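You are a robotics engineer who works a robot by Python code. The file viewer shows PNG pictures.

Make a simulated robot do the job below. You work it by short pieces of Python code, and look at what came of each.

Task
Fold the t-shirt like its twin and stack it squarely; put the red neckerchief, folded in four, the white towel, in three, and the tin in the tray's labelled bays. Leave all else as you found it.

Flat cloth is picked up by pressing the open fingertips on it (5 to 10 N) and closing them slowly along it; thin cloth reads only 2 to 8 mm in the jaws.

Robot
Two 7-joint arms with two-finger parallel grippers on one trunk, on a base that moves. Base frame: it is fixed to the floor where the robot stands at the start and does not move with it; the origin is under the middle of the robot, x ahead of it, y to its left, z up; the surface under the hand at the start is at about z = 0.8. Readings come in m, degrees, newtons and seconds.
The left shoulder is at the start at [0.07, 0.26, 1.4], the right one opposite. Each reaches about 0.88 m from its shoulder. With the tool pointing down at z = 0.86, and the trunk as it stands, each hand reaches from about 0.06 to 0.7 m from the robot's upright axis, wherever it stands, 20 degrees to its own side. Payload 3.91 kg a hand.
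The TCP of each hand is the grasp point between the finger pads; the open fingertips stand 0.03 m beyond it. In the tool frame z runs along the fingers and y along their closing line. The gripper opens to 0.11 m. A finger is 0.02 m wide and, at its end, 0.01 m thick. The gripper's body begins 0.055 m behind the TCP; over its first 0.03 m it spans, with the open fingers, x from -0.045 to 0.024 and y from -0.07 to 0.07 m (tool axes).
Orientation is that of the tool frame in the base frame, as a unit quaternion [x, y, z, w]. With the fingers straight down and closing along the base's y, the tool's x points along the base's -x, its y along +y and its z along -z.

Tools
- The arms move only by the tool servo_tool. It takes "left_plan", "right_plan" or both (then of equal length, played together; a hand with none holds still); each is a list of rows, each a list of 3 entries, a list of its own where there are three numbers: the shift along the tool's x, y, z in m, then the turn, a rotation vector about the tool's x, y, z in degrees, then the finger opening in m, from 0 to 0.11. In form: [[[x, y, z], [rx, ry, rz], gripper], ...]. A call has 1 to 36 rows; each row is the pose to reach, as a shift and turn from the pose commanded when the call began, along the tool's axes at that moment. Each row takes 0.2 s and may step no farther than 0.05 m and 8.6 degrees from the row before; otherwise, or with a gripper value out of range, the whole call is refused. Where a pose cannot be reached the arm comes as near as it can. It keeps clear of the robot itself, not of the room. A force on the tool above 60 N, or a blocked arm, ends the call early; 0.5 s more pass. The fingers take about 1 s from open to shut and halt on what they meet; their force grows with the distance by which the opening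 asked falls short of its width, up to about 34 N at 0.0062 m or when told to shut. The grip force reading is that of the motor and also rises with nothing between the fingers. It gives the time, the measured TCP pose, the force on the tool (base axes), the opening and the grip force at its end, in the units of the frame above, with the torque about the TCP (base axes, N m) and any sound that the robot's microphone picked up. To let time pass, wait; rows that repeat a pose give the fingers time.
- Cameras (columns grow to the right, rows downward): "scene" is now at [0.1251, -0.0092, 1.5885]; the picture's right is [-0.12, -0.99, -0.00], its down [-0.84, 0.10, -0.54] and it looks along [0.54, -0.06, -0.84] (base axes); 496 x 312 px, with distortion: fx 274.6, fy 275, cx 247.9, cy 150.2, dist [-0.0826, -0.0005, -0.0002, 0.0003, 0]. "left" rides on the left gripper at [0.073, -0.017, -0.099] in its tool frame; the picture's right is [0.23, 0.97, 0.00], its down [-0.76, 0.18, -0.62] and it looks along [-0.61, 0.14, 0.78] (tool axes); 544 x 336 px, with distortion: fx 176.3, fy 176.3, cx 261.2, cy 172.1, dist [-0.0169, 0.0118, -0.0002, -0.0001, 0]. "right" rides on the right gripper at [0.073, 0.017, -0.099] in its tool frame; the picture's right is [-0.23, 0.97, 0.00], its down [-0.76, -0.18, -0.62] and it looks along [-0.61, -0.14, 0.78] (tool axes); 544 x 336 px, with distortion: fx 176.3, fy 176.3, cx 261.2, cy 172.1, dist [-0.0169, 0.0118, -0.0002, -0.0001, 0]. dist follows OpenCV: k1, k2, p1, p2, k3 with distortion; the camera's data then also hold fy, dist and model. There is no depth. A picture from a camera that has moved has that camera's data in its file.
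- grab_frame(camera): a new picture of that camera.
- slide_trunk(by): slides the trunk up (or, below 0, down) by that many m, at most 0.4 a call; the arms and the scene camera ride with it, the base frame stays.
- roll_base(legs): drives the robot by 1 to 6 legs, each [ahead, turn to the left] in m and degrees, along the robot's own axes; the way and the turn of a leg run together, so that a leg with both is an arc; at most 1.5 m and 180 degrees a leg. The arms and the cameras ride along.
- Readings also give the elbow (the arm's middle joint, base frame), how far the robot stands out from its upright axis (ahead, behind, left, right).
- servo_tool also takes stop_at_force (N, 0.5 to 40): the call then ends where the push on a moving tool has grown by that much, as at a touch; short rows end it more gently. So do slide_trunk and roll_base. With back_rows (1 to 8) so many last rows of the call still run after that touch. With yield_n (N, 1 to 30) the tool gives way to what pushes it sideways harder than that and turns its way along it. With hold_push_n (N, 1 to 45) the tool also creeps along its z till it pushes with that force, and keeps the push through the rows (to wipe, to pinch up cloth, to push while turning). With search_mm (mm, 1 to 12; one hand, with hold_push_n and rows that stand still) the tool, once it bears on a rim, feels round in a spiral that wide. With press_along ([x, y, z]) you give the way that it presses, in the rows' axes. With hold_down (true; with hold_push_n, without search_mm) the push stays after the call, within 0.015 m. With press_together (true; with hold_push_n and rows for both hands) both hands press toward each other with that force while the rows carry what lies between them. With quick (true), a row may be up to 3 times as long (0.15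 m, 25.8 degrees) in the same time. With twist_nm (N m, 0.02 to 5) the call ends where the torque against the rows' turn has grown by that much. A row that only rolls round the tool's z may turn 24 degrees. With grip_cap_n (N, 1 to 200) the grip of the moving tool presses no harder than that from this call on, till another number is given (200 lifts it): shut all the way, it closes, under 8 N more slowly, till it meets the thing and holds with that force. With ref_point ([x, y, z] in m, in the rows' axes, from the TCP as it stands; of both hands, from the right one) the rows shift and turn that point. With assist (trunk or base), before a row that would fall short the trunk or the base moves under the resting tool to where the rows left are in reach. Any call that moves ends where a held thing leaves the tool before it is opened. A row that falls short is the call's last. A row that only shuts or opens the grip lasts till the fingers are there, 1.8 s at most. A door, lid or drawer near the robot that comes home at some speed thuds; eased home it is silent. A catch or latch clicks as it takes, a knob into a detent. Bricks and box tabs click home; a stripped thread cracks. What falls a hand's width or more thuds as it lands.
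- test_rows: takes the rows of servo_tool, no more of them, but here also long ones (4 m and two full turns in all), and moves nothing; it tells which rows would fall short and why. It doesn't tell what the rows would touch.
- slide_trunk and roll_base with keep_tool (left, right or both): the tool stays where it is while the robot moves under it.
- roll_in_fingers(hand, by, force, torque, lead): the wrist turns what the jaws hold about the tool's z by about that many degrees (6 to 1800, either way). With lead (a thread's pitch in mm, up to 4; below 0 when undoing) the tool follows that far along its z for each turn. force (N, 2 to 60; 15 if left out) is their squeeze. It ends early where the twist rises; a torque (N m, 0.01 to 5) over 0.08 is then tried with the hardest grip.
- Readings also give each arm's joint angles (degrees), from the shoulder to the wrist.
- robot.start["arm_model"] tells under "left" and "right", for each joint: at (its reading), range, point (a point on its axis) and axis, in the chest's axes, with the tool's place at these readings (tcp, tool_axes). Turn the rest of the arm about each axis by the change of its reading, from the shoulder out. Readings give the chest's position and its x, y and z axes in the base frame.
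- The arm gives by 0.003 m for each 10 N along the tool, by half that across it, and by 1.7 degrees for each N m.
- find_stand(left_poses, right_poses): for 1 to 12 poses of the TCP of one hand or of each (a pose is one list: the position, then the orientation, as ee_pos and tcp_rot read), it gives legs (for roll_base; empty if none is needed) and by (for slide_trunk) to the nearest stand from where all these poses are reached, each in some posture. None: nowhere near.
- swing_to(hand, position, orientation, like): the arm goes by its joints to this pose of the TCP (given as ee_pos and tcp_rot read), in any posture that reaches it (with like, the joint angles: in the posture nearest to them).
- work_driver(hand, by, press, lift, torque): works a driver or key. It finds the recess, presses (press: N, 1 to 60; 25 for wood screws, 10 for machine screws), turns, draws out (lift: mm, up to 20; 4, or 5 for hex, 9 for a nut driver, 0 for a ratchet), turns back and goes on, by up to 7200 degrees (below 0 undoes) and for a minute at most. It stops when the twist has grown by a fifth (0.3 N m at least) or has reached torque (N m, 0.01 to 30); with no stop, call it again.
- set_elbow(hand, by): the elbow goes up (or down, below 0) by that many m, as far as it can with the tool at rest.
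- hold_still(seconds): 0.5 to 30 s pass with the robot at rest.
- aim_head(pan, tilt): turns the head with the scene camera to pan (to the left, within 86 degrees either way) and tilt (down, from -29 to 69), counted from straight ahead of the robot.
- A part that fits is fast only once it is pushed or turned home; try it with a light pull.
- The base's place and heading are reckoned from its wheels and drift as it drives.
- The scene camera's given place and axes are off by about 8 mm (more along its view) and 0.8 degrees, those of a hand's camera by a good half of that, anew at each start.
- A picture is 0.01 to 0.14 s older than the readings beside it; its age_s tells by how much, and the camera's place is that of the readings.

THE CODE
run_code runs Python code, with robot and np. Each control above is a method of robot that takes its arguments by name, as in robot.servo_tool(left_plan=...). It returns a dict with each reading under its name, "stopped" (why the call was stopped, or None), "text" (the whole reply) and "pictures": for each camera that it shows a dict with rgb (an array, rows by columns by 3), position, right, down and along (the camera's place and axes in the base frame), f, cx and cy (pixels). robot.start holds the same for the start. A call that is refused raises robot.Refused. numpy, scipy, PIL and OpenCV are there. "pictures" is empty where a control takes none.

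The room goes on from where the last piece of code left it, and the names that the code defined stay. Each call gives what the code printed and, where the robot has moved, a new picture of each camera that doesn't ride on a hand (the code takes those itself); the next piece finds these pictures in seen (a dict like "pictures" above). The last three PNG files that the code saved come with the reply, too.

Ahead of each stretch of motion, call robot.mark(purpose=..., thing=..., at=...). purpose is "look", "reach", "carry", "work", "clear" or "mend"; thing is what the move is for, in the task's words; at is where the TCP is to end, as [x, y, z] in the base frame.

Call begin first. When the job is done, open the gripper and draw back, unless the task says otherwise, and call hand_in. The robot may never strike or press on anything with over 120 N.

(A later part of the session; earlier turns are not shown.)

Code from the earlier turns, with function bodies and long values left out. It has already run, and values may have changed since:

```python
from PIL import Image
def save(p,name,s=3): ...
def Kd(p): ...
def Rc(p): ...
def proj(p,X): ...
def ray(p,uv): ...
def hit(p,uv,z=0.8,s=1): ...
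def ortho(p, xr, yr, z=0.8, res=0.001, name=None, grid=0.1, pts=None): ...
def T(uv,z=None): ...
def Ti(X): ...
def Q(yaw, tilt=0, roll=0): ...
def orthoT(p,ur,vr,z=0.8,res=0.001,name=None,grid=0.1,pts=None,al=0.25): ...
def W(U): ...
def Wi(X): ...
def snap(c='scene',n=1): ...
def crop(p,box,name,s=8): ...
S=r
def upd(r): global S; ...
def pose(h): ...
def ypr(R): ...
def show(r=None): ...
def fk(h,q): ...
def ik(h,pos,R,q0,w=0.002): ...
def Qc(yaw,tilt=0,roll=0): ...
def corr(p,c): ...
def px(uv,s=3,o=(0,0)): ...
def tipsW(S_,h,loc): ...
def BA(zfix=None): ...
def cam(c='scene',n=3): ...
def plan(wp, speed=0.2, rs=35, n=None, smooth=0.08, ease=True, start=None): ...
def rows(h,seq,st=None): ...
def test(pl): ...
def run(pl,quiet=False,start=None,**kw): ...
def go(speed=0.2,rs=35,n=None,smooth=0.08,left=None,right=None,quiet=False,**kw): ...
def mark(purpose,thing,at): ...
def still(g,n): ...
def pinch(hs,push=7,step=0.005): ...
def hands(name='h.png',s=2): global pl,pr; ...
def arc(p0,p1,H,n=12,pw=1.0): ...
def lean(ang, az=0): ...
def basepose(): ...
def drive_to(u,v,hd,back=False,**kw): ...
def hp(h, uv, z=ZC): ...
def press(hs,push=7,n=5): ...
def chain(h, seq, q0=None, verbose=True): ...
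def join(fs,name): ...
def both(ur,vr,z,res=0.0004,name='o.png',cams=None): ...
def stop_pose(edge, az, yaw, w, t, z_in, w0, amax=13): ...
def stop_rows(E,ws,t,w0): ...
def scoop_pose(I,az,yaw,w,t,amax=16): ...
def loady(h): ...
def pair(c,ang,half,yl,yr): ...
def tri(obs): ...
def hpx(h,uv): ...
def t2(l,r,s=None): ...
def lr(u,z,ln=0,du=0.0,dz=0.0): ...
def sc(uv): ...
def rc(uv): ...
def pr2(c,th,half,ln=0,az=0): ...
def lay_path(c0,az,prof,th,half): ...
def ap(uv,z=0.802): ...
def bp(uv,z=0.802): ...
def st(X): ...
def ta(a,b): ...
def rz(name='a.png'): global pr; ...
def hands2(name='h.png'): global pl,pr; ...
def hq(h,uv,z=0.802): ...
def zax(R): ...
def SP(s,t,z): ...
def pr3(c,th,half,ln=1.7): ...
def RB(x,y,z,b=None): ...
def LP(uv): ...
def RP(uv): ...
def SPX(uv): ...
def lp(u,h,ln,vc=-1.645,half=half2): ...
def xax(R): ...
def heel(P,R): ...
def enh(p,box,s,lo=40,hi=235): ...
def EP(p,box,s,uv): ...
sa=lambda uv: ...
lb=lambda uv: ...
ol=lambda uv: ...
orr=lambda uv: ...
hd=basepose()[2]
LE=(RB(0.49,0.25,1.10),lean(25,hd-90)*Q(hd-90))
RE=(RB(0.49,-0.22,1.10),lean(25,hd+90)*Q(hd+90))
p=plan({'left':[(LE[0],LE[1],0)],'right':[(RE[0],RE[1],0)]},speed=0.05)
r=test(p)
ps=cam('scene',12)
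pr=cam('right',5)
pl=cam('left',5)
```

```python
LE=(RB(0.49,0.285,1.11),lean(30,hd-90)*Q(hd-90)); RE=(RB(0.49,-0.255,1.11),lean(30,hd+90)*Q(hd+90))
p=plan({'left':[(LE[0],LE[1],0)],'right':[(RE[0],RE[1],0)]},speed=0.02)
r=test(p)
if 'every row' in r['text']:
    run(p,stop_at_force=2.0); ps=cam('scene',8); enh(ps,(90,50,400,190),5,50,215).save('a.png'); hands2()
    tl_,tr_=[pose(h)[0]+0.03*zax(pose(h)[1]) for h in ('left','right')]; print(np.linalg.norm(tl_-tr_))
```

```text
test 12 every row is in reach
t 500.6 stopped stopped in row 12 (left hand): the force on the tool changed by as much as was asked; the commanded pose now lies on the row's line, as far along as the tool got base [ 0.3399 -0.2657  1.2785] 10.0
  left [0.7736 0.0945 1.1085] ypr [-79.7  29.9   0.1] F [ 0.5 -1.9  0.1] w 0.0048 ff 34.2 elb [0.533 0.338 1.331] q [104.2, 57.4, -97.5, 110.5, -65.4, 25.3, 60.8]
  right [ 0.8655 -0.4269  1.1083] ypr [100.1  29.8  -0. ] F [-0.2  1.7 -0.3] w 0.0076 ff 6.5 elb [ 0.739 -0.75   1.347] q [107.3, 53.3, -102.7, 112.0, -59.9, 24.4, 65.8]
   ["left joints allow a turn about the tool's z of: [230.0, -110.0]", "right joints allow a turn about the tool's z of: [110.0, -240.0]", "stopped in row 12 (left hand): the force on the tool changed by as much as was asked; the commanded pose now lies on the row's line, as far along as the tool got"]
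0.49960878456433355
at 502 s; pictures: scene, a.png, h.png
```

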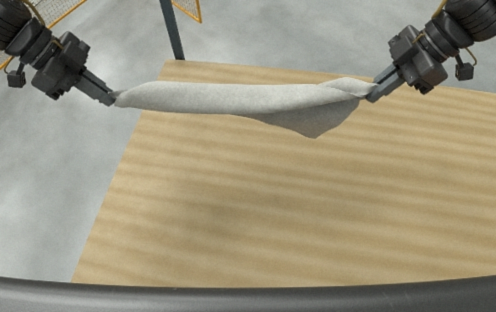

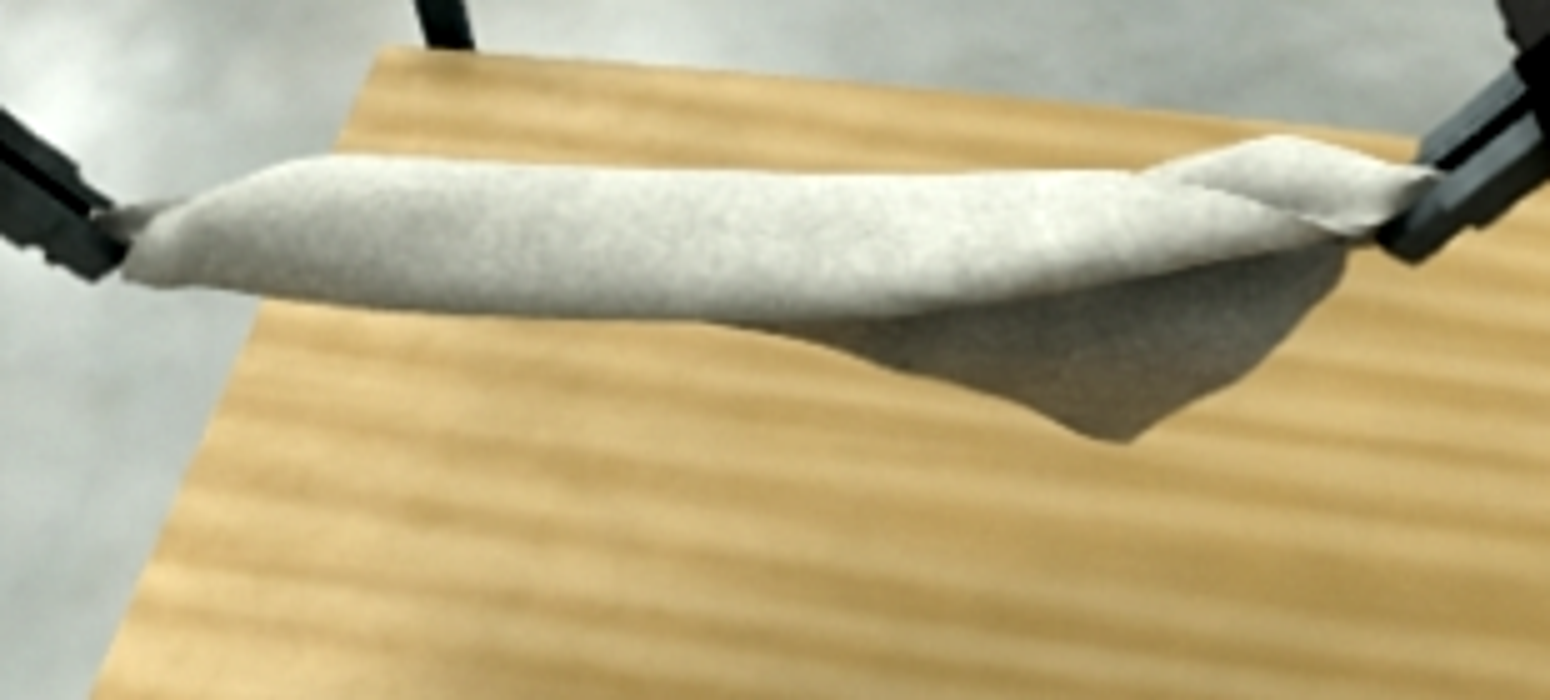

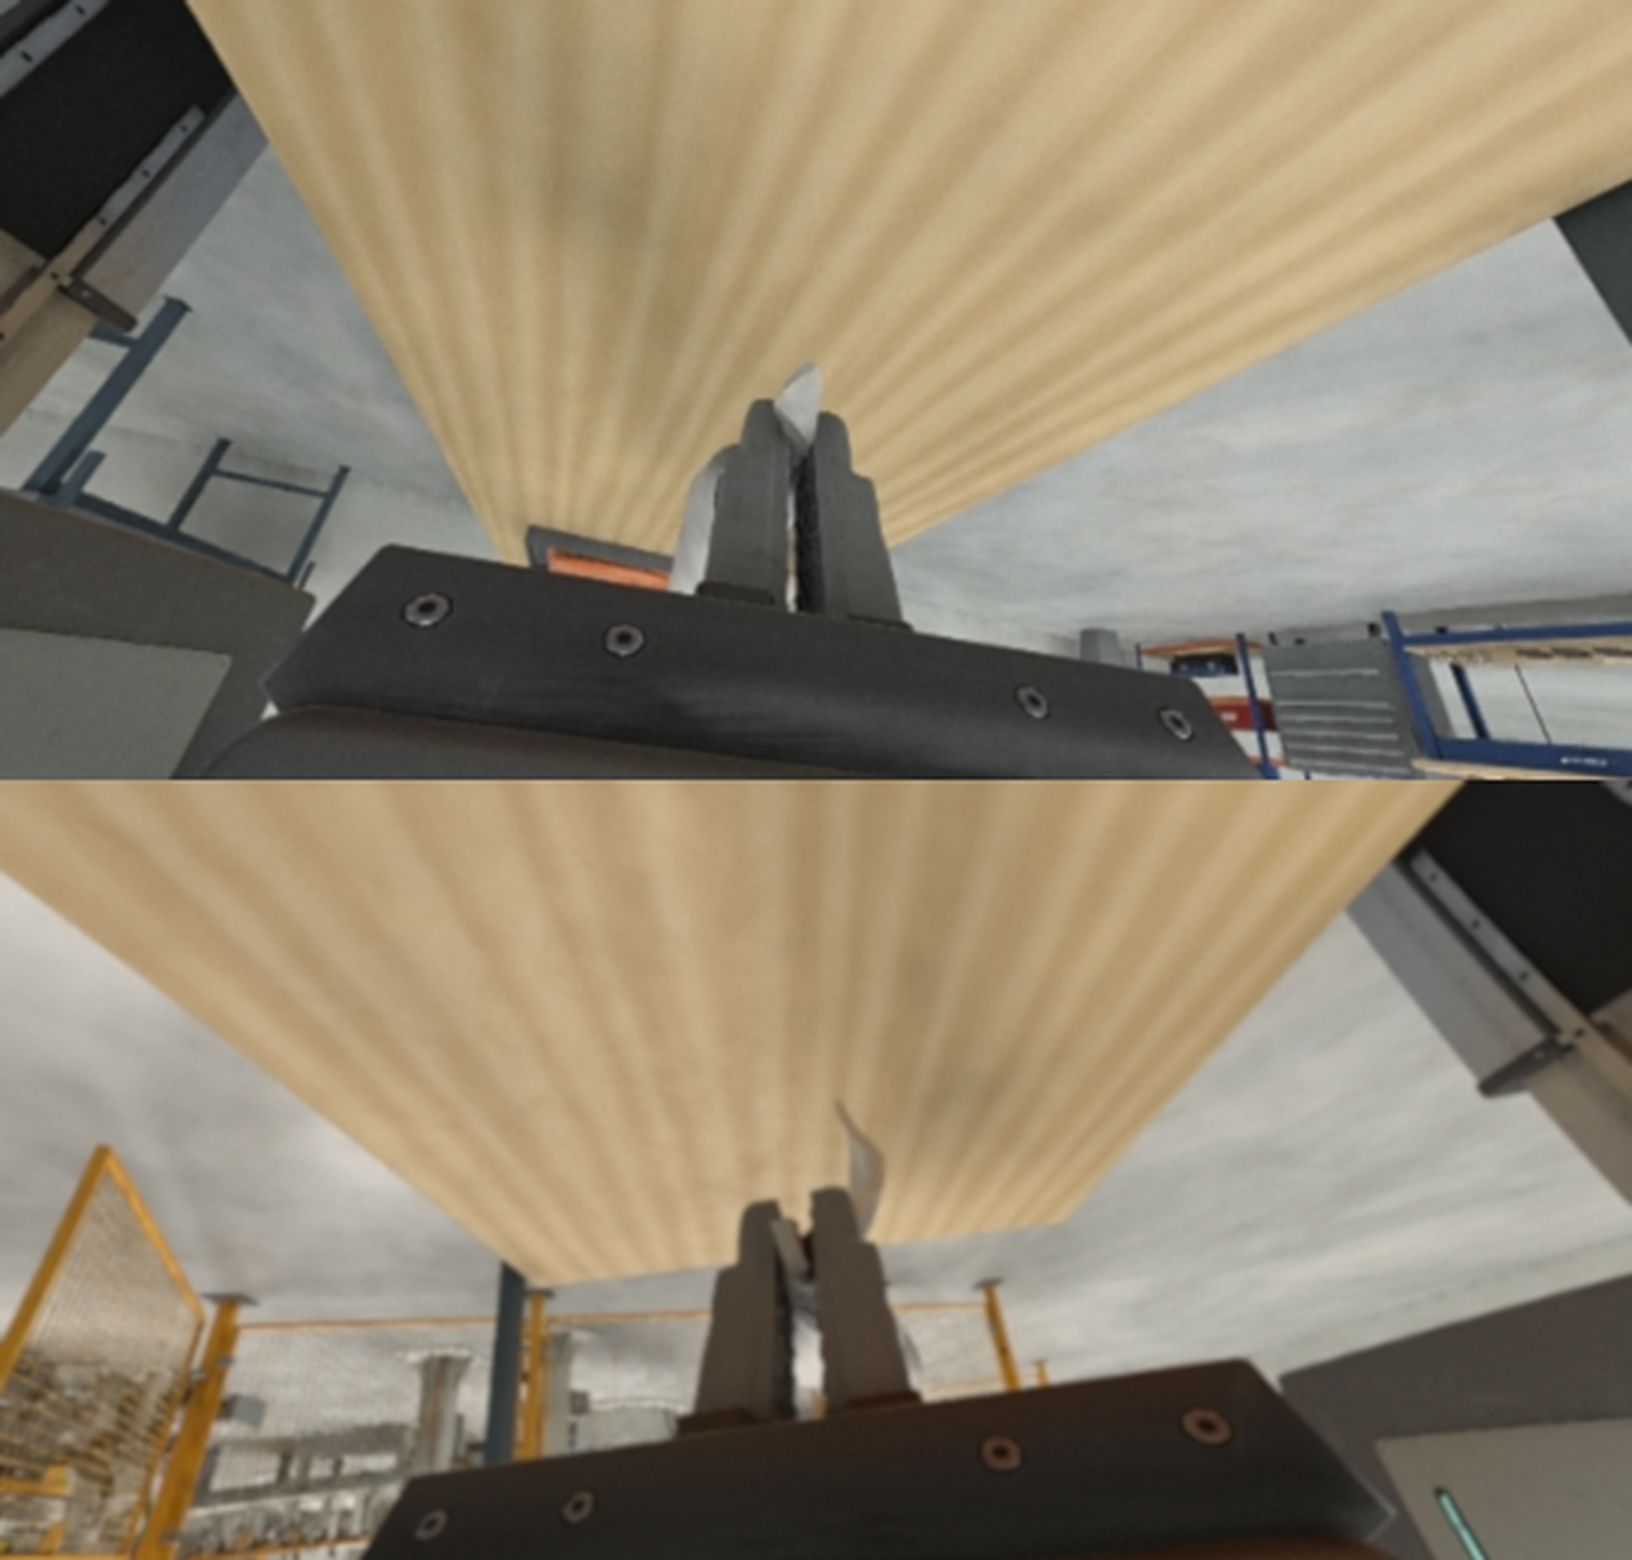

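```python
mark('work','white towel',RB(0.48,-0.08,1.38))
LE=(RB(0.48,0.25,1.06),lean(30,hd-90)*Q(hd-90)); RE=(RB(0.48,-0.20,1.16),lean(20,hd+90)*Q(hd+90))
b=basepose()
# dry run of the postures with the trunk 0.14 higher
tz=1.2785+0.145
_=chain('right',[(RB(0.48,-0.15,1.32),lean(10,hd+90)*Q(hd+90),(*b,tz)),(RB(0.48,-0.08,1.38),Q(hd+90),(*b,tz))]+[(RB(0.48,-0.08,1.38),Q(hd+90+a),(*b,tz)) for a in (60,120,180)])
_=chain('left',[(RB(0.48,0.20,1.1),lean(45,hd-90)*Q(hd-90),(*b,tz)),(RB(0.48,0.10,0.98),lean(60,hd-90)*Q(hd-90),(*b,tz)),(RB(0.48,0.17,1.05),lean(80,hd-90)*Q(hd-90),(*b,tz)),(RB(0.48,0.05,1.10),lean(80,hd-90)*Q(hd-90),(*b,tz))])
```

```text
r [ 0.839 -0.33   1.32 ] 10.0 [ 119.   29. -101.  112.  -73.   26.   87.] err 0.000 0.0 elb [ 0.78 -0.61  1.59]
r [ 0.826 -0.261  1.38 ] 10.0 [ 127.   11. -102.   99.  -80.   35.   87.] err 0.000 0.0 elb [ 0.76 -0.5   1.65]
r [ 0.826 -0.261  1.38 ] 10.0 [ 131.   10. -108.  100.  -73.   38.   29.] err 0.000 0.0 elb [ 0.75 -0.5   1.67]
r [ 0.826 -0.261  1.38 ] 10.0 [ 136.    9. -115.  101.  -64.   41.  -29.] err 0.000 0.0 elb [ 0.73 -0.49  1.68]
r [ 0.826 -0.261  1.38 ] 10.0 [ 140.    7. -123.  102.  -54.   43.  -86.] err 0.000 0.0 elb [ 0.71 -0.49  1.7 ]
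l [0.778 0.015 1.1  ] 10.0 [ 78.  53. -99. 107. -38.  16.  54.] err 0.000 0.0 elb [0.55 0.33 1.37]
l [ 0.795 -0.084  0.98 ] 10.0 [ 57.  38. -98.  88. -19.  21.  43.] err 0.000 0.0 elb [0.59 0.26 1.25]
l [ 0.783 -0.015  1.05 ] 10.0 [ 52.  49. -91.  87. -10.  45.  44.] err 0.000 0.0 elb [0.53 0.3  1.26]
l [ 0.804 -0.133  1.1  ] 10.0 [ 55.  40. -88.  97. -11.  27.  51.] err 0.000 0.0 elb [0.58 0.26 1.25]
at 502 s; pictures: none, as the robot has not moved
```

```python
r=upd(robot.slide_trunk(by=0.145)); show()
QLh=lambda a:lean(a,hd-90)*Q(hd-90); QRh=lambda a:lean(a,hd+90)*Q(hd+90)
p=plan({'left':[(RB(0.48,0.235,1.15),QLh(38),0),(RB(0.48,0.13,1.00),QLh(55),0),(RB(0.48,0.06,0.935),QLh(60),0)],
        'right':[(RB(0.48,-0.19,1.29),QRh(20),0),(RB(0.48,-0.13,1.36),QRh(6),0),(RB(0.48,-0.08,1.38),QRh(0),0)]},speed=0.14)
r=test(p)
if 'every row' in r['text']:
    run(p); ps=cam('scene',5); save(ps,'s.png',3)
```

```text
t 504.6 stopped None base [ 0.3401 -0.2652  1.4237] 10.0
  left [0.7734 0.0954 1.2526] ypr [-79.6  29.9  -0. ] F [ 0.7 -1.8  0. ] w 0.0048 ff 34.2 elb [0.533 0.34  1.475] q [104.0, 57.5, -97.4, 110.6, -65.5, 25.2, 60.8]
  right [ 0.8656 -0.4263  1.253 ] ypr [100.1  29.8  -0. ] F [-0.2  2.1 -0.5] w 0.0076 ff 6.1 elb [ 0.739 -0.75   1.491] q [107.0, 53.3, -102.4, 112.0, -60.1, 24.3, 65.8]
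test 16 every row is in reach
t 509.1 stopped None base [ 0.3398 -0.2656  1.4239] 10.0
  left [ 0.8027 -0.1234  0.9368] ypr [-80.   59.9   0. ] F [ 0.9 -0.3  0.3] w 0.0048 ff 34.0 elb [0.602 0.215 1.219] q [53.9, 31.1, -99.7, 79.8, -15.2, 20.8, 42.3]
  right [ 0.8266 -0.2616  1.3813] ypr [99.9 -0.   0. ] F [ 0.1  0.4 -0.6] w 0.0073 ff 6.2 elb [ 0.739 -0.496  1.673] q [132.9, 9.7, -110.7, 99.9, -70.0, 39.4, 89.3]
   ["left joints allow a turn about the tool's z of: [240.0, -170.0]", "right joints allow a turn about the tool's z of: [80.0, -270.0]"]
at 511 s; pictures: scene, s.png
```

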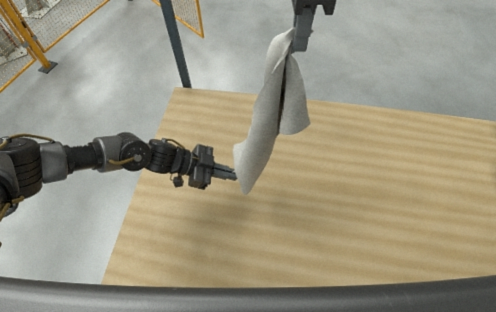

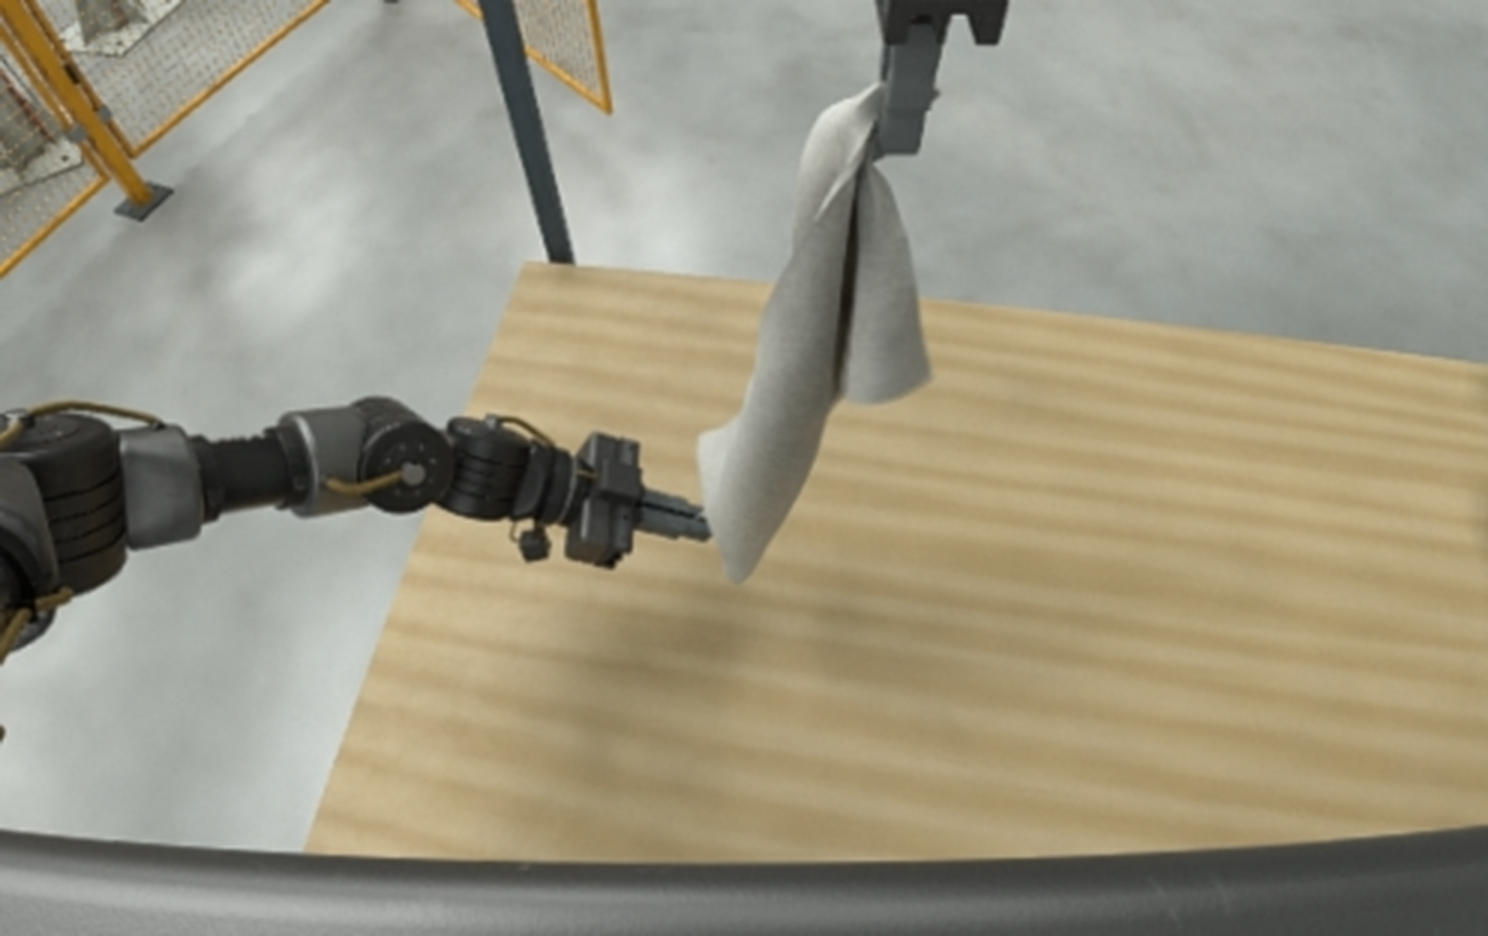

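```python
pL0=pose('left')[0]
p=plan({'left':[(pL0,None,0.05),(RB(0.48,0.14,0.97),QLh(66),0.06),(RB(0.48,0.20,1.10),QLh(80),0.06)]},speed=0.16)
r=test(p)
if 'every row' in r['text']:
    mark('reach','white towel',RB(0.48,0.05,1.10))
    run(p); ps=cam('scene',5); save(ps,'s.png',3)
    pl=cam('left',5); pr=cam('right',5)
    Image.fromarray(np.concatenate([pl['rgb'][:260],pr['rgb'][:260]],0)).resize((544*3,520*3),Image.LANCZOS).save('h.png')
```

```text
test 12 every row is in reach
t 514.6 stopped None base [ 0.3394 -0.2651  1.4236] 10.0
  left [0.7774 0.0159 1.1   ] ypr [-81.7  80.2   1.6] F [ 1.3 -0.4 -0.1] w 0.0588 ff 0.0 elb [0.511 0.327 1.291] q [56.3, 55.6, -90.1, 93.5, -11.5, 45.8, 47.3]
  right [ 0.8262 -0.2617  1.3815] ypr [99.9 -0.   0. ] F [ 0.2  0.5 -0.7] w 0.0073 ff 6.0 elb [ 0.738 -0.497  1.673] q [132.9, 9.8, -110.7, 99.9, -70.0, 39.4, 89.2]
   ["left joints allow a turn about the tool's z of: [240.0, -150.0]"]
at 521 s; pictures: scene, s.png, h.png
```

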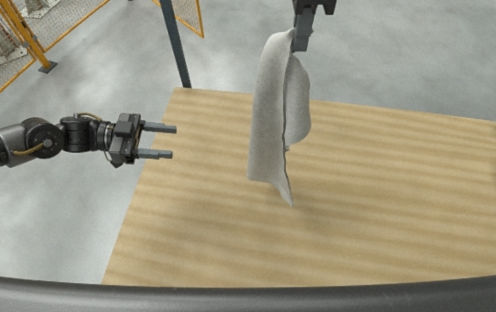

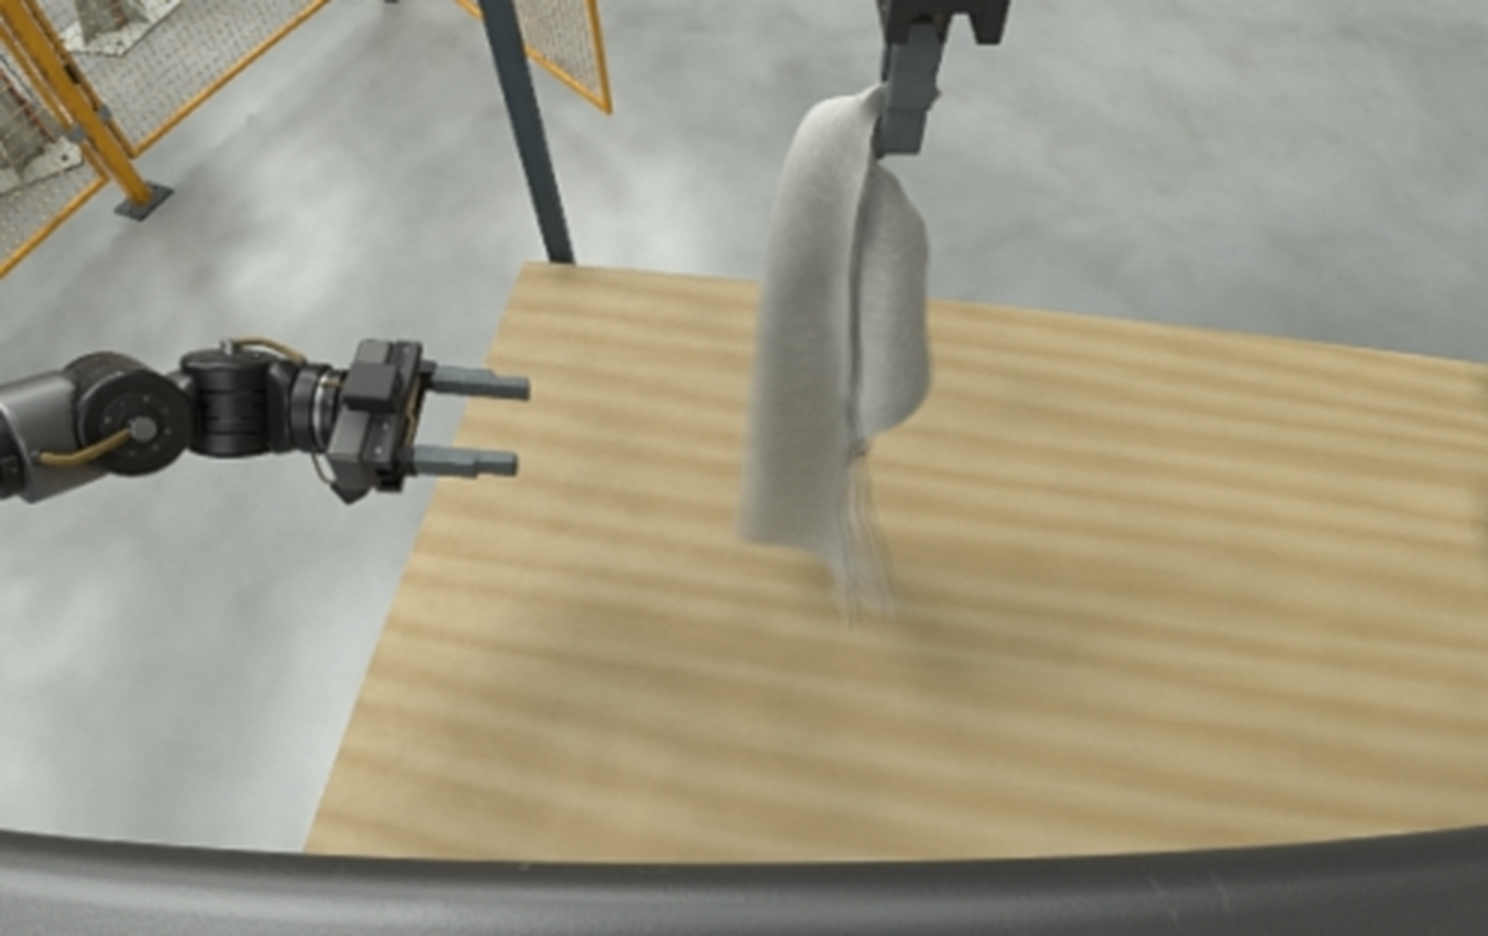

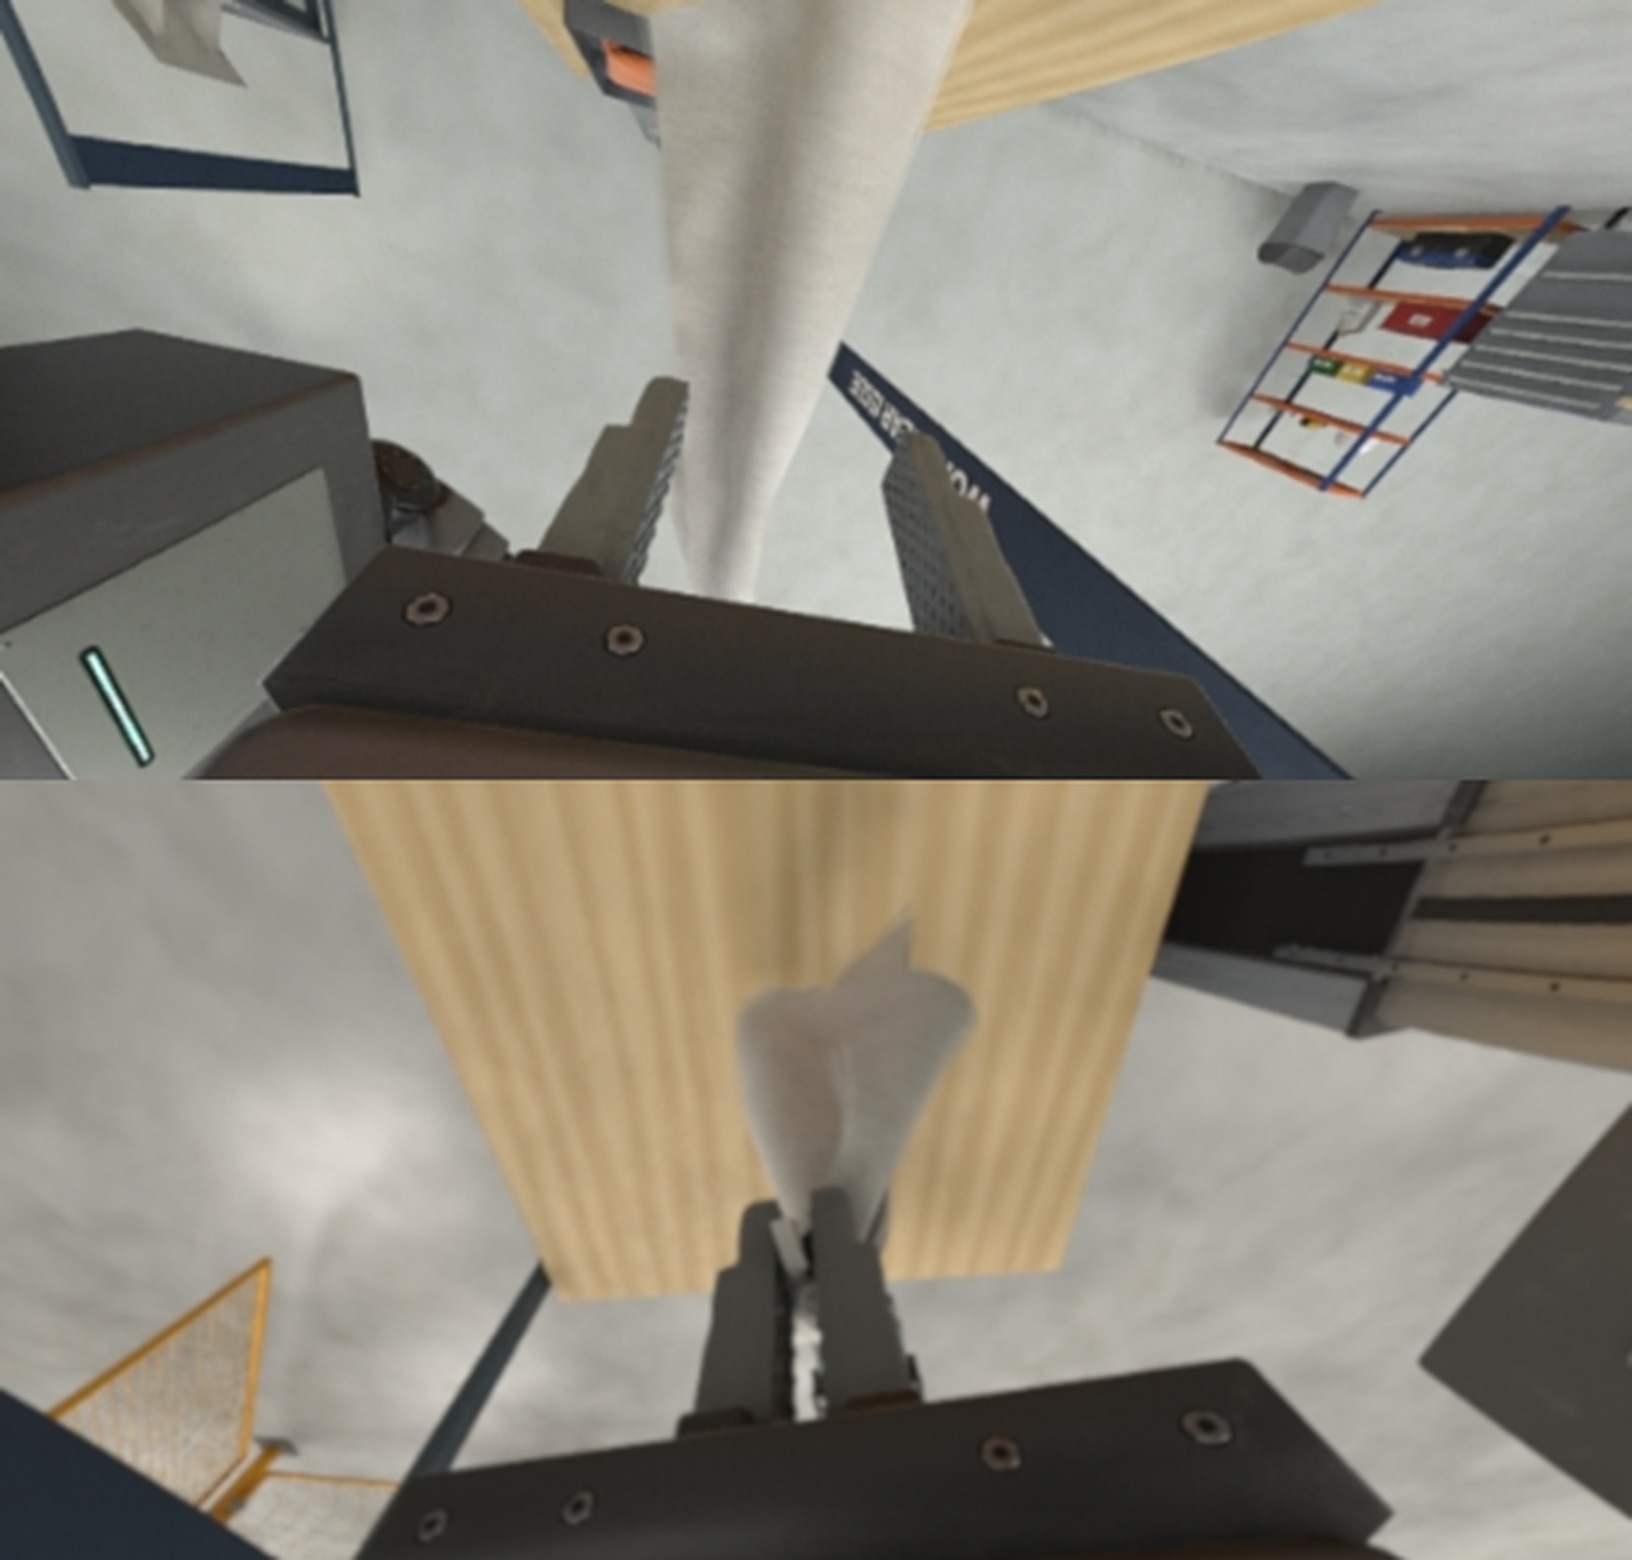

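```python
r=upd(robot.hold_still(seconds=4))
def one(c): return cam(c,1)
ps=cam('scene',2); pl=cam('left',2); pr=cam('right',2)
enh(ps,(225,15,335,220),7,60,215).save('a.png'); enh(pr,(225,25,345,175),7,50,190).save('b.png'); enh(pl,(190,0,340,215),5,100,240).save('c.png')
```

```text
at 528 s; pictures: scene, a.png, b.png, c.png
```

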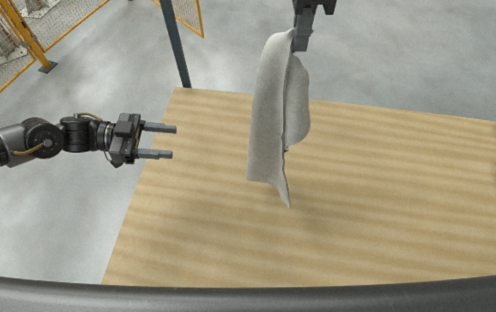

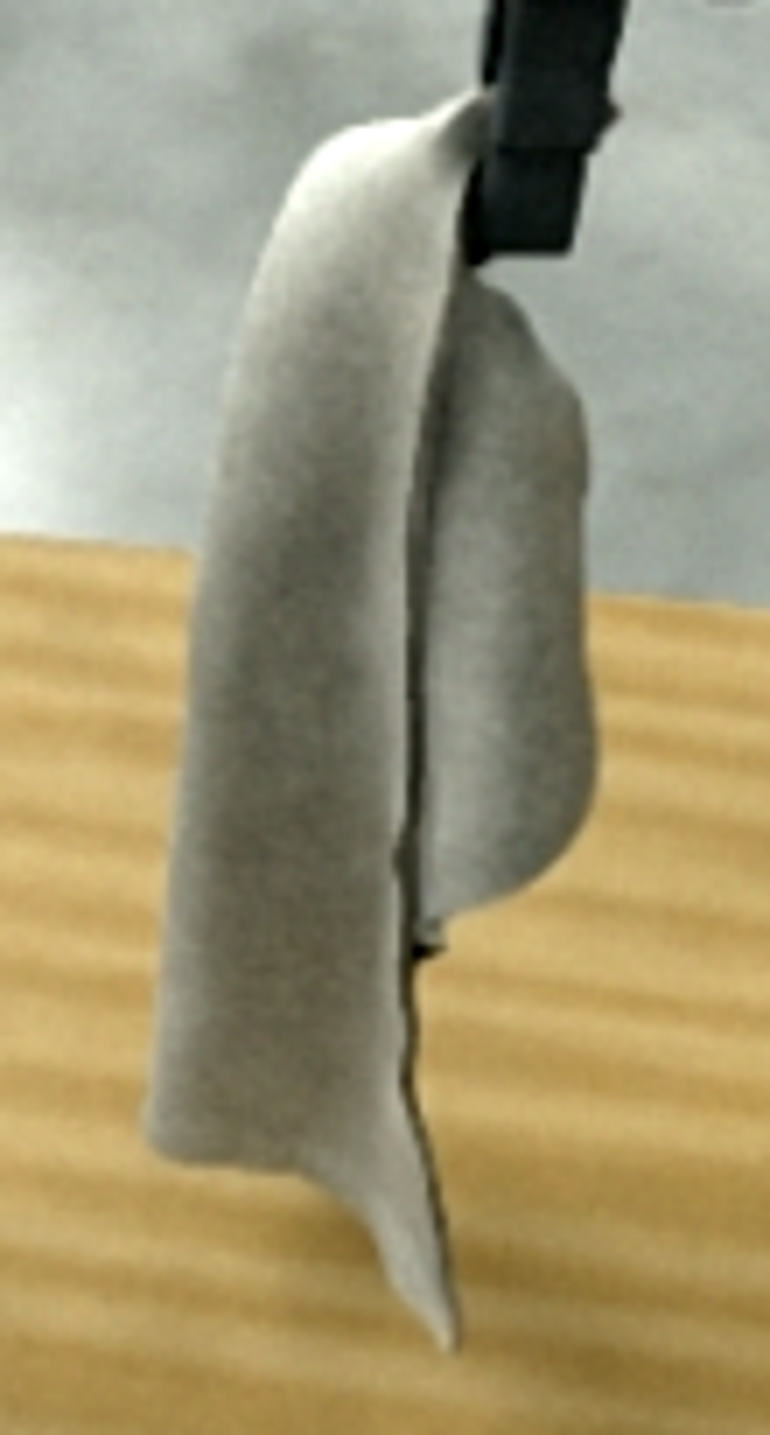

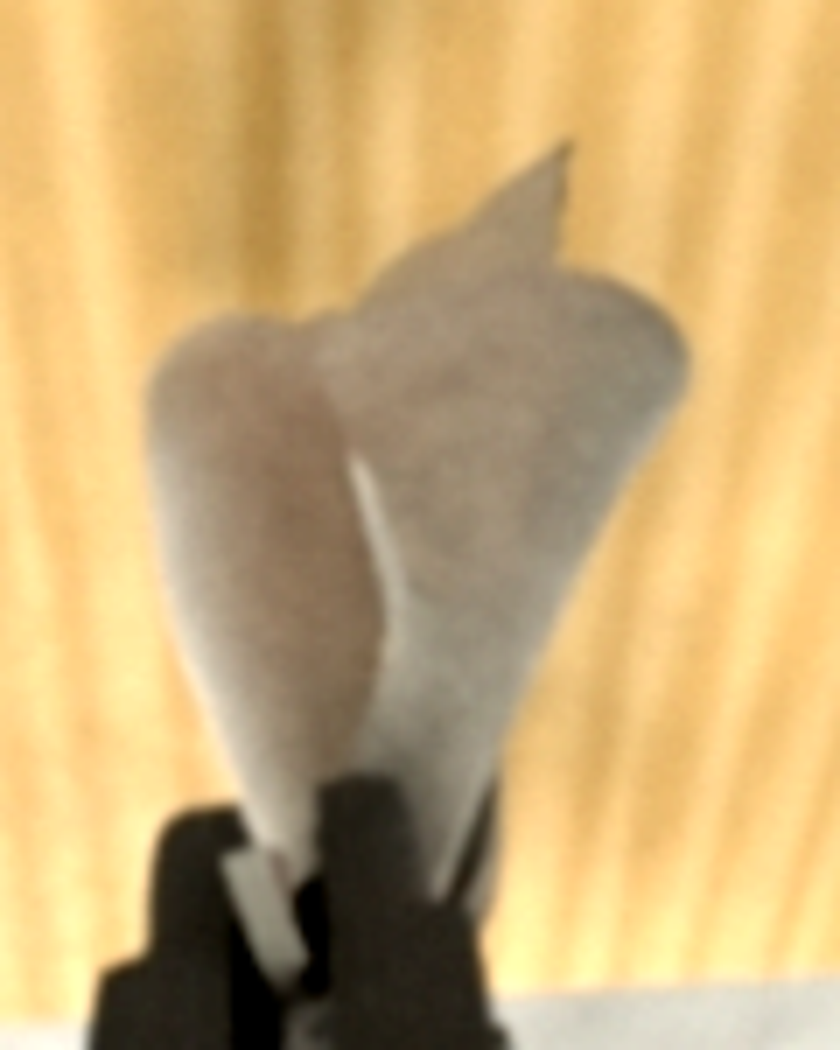

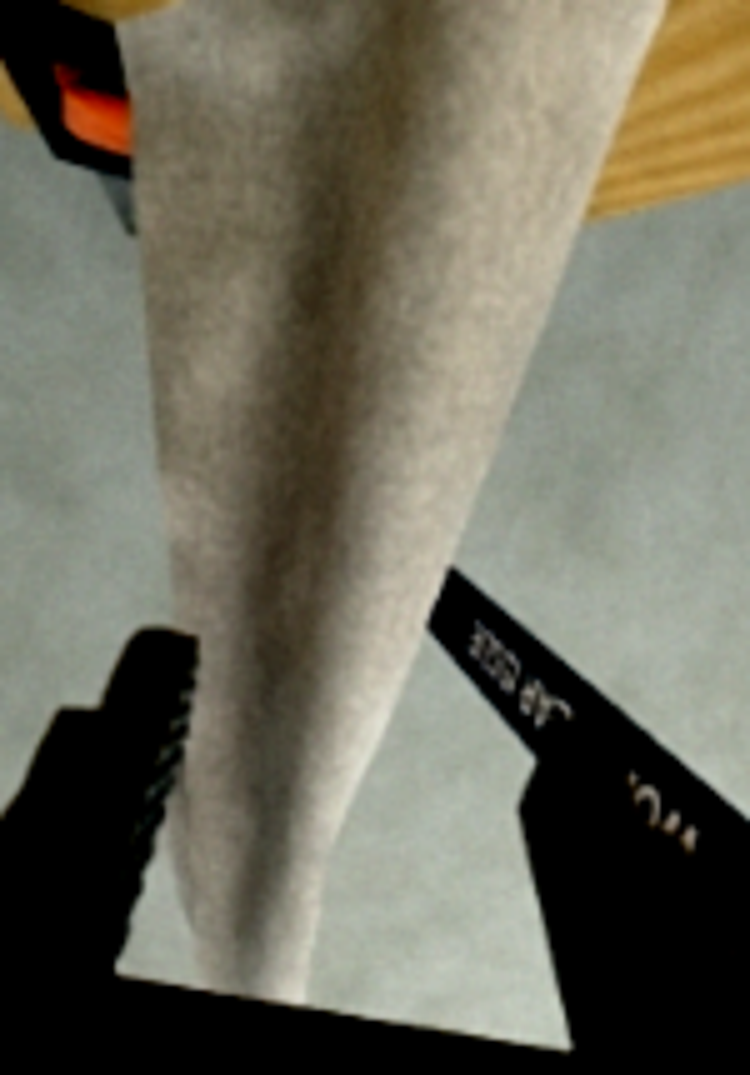

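```python
def ea(uv): return EP(ps,(225,15),7,uv)
def eb(uv): return EP(pr,(225,25),7,uv)
def RBi(P,b=None):
    u0,v0,h0=b or basepose(); c,s=np.cos(np.radians(h0)),np.sin(np.radians(h0)); P=np.atleast_2d(P); return np.c_[c*(P[:,0]-u0)+s*(P[:,1]-v0),-s*(P[:,0]-u0)+c*(P[:,1]-v0),P[:,2]].round(3)
for a_,b_ in [((455,1350),(570,140)),((430,940),(690,360)),((540,880),(690,360)),((590,780),(600,280)),((585,400),(355,455))]:
    X,e=tri([ea(a_),eb(b_)]); print(a_,b_,RBi(X),e)
p=plan({'right':[(RB(0.48,-0.08,1.38),Q(hd+90-68),0)]},rs=22)
r=test(p)
if 'every row' in r['text']:
    mark('work','white towel',RB(0.48,-0.08,1.38))
    run(p); r=upd(robot.hold_still(seconds=2))
    ps=cam('scene',2); pl=cam('left',2); pr=cam('right',2)
    enh(ps,(235,15,355,220),7,60,215).save('a.png'); enh(pr,(205,25,345,175),7,50,190).save('b.png'); enh(pl,(170,0,360,215),5,80,240).save('c.png')
```

```text
(455, 1350) (570, 140) [[ 0.37  -0.107  0.949]] [0.0022, 0.0022]
(430, 940) (690, 360) [[ 0.395 -0.079  1.185]] [0.0082, 0.0082]
(540, 880) (690, 360) [[ 0.399 -0.095  1.214]] [0.0015, 0.0015]
(590, 780) (600, 280) [[ 0.419 -0.111  1.227]] [0.002, 0.002]
(585, 400) (355, 455) [[ 0.469 -0.108  1.304]] [0.0072, 0.0072]
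test 18 every row is in reach
t 531.5 stopped None base [ 0.3398 -0.2652  1.4234] 10.0
  left [0.7777 0.0156 1.0994] ypr [-81.7  80.2   1.6] F [ 1.4 -0.5  0.1] w 0.0588 ff 0.0 elb [0.511 0.327 1.29 ] q [56.3, 55.5, -90.1, 93.5, -11.5, 45.8, 47.3]
  right [ 0.8267 -0.2609  1.3805] ypr [32.4 -0.3 -0. ] F [ 0.1  0.6 -0.8] w 0.0071 ff 5.4 elb [ 0.743 -0.497  1.668] q [131.9, 9.8, -109.3, 99.4, -71.9, 39.0, 156.1]
   ["right joints allow a turn about the tool's z of: [10.0, -340.0]"]
at 534 s; pictures: scene, a.png, b.png, c.png
```

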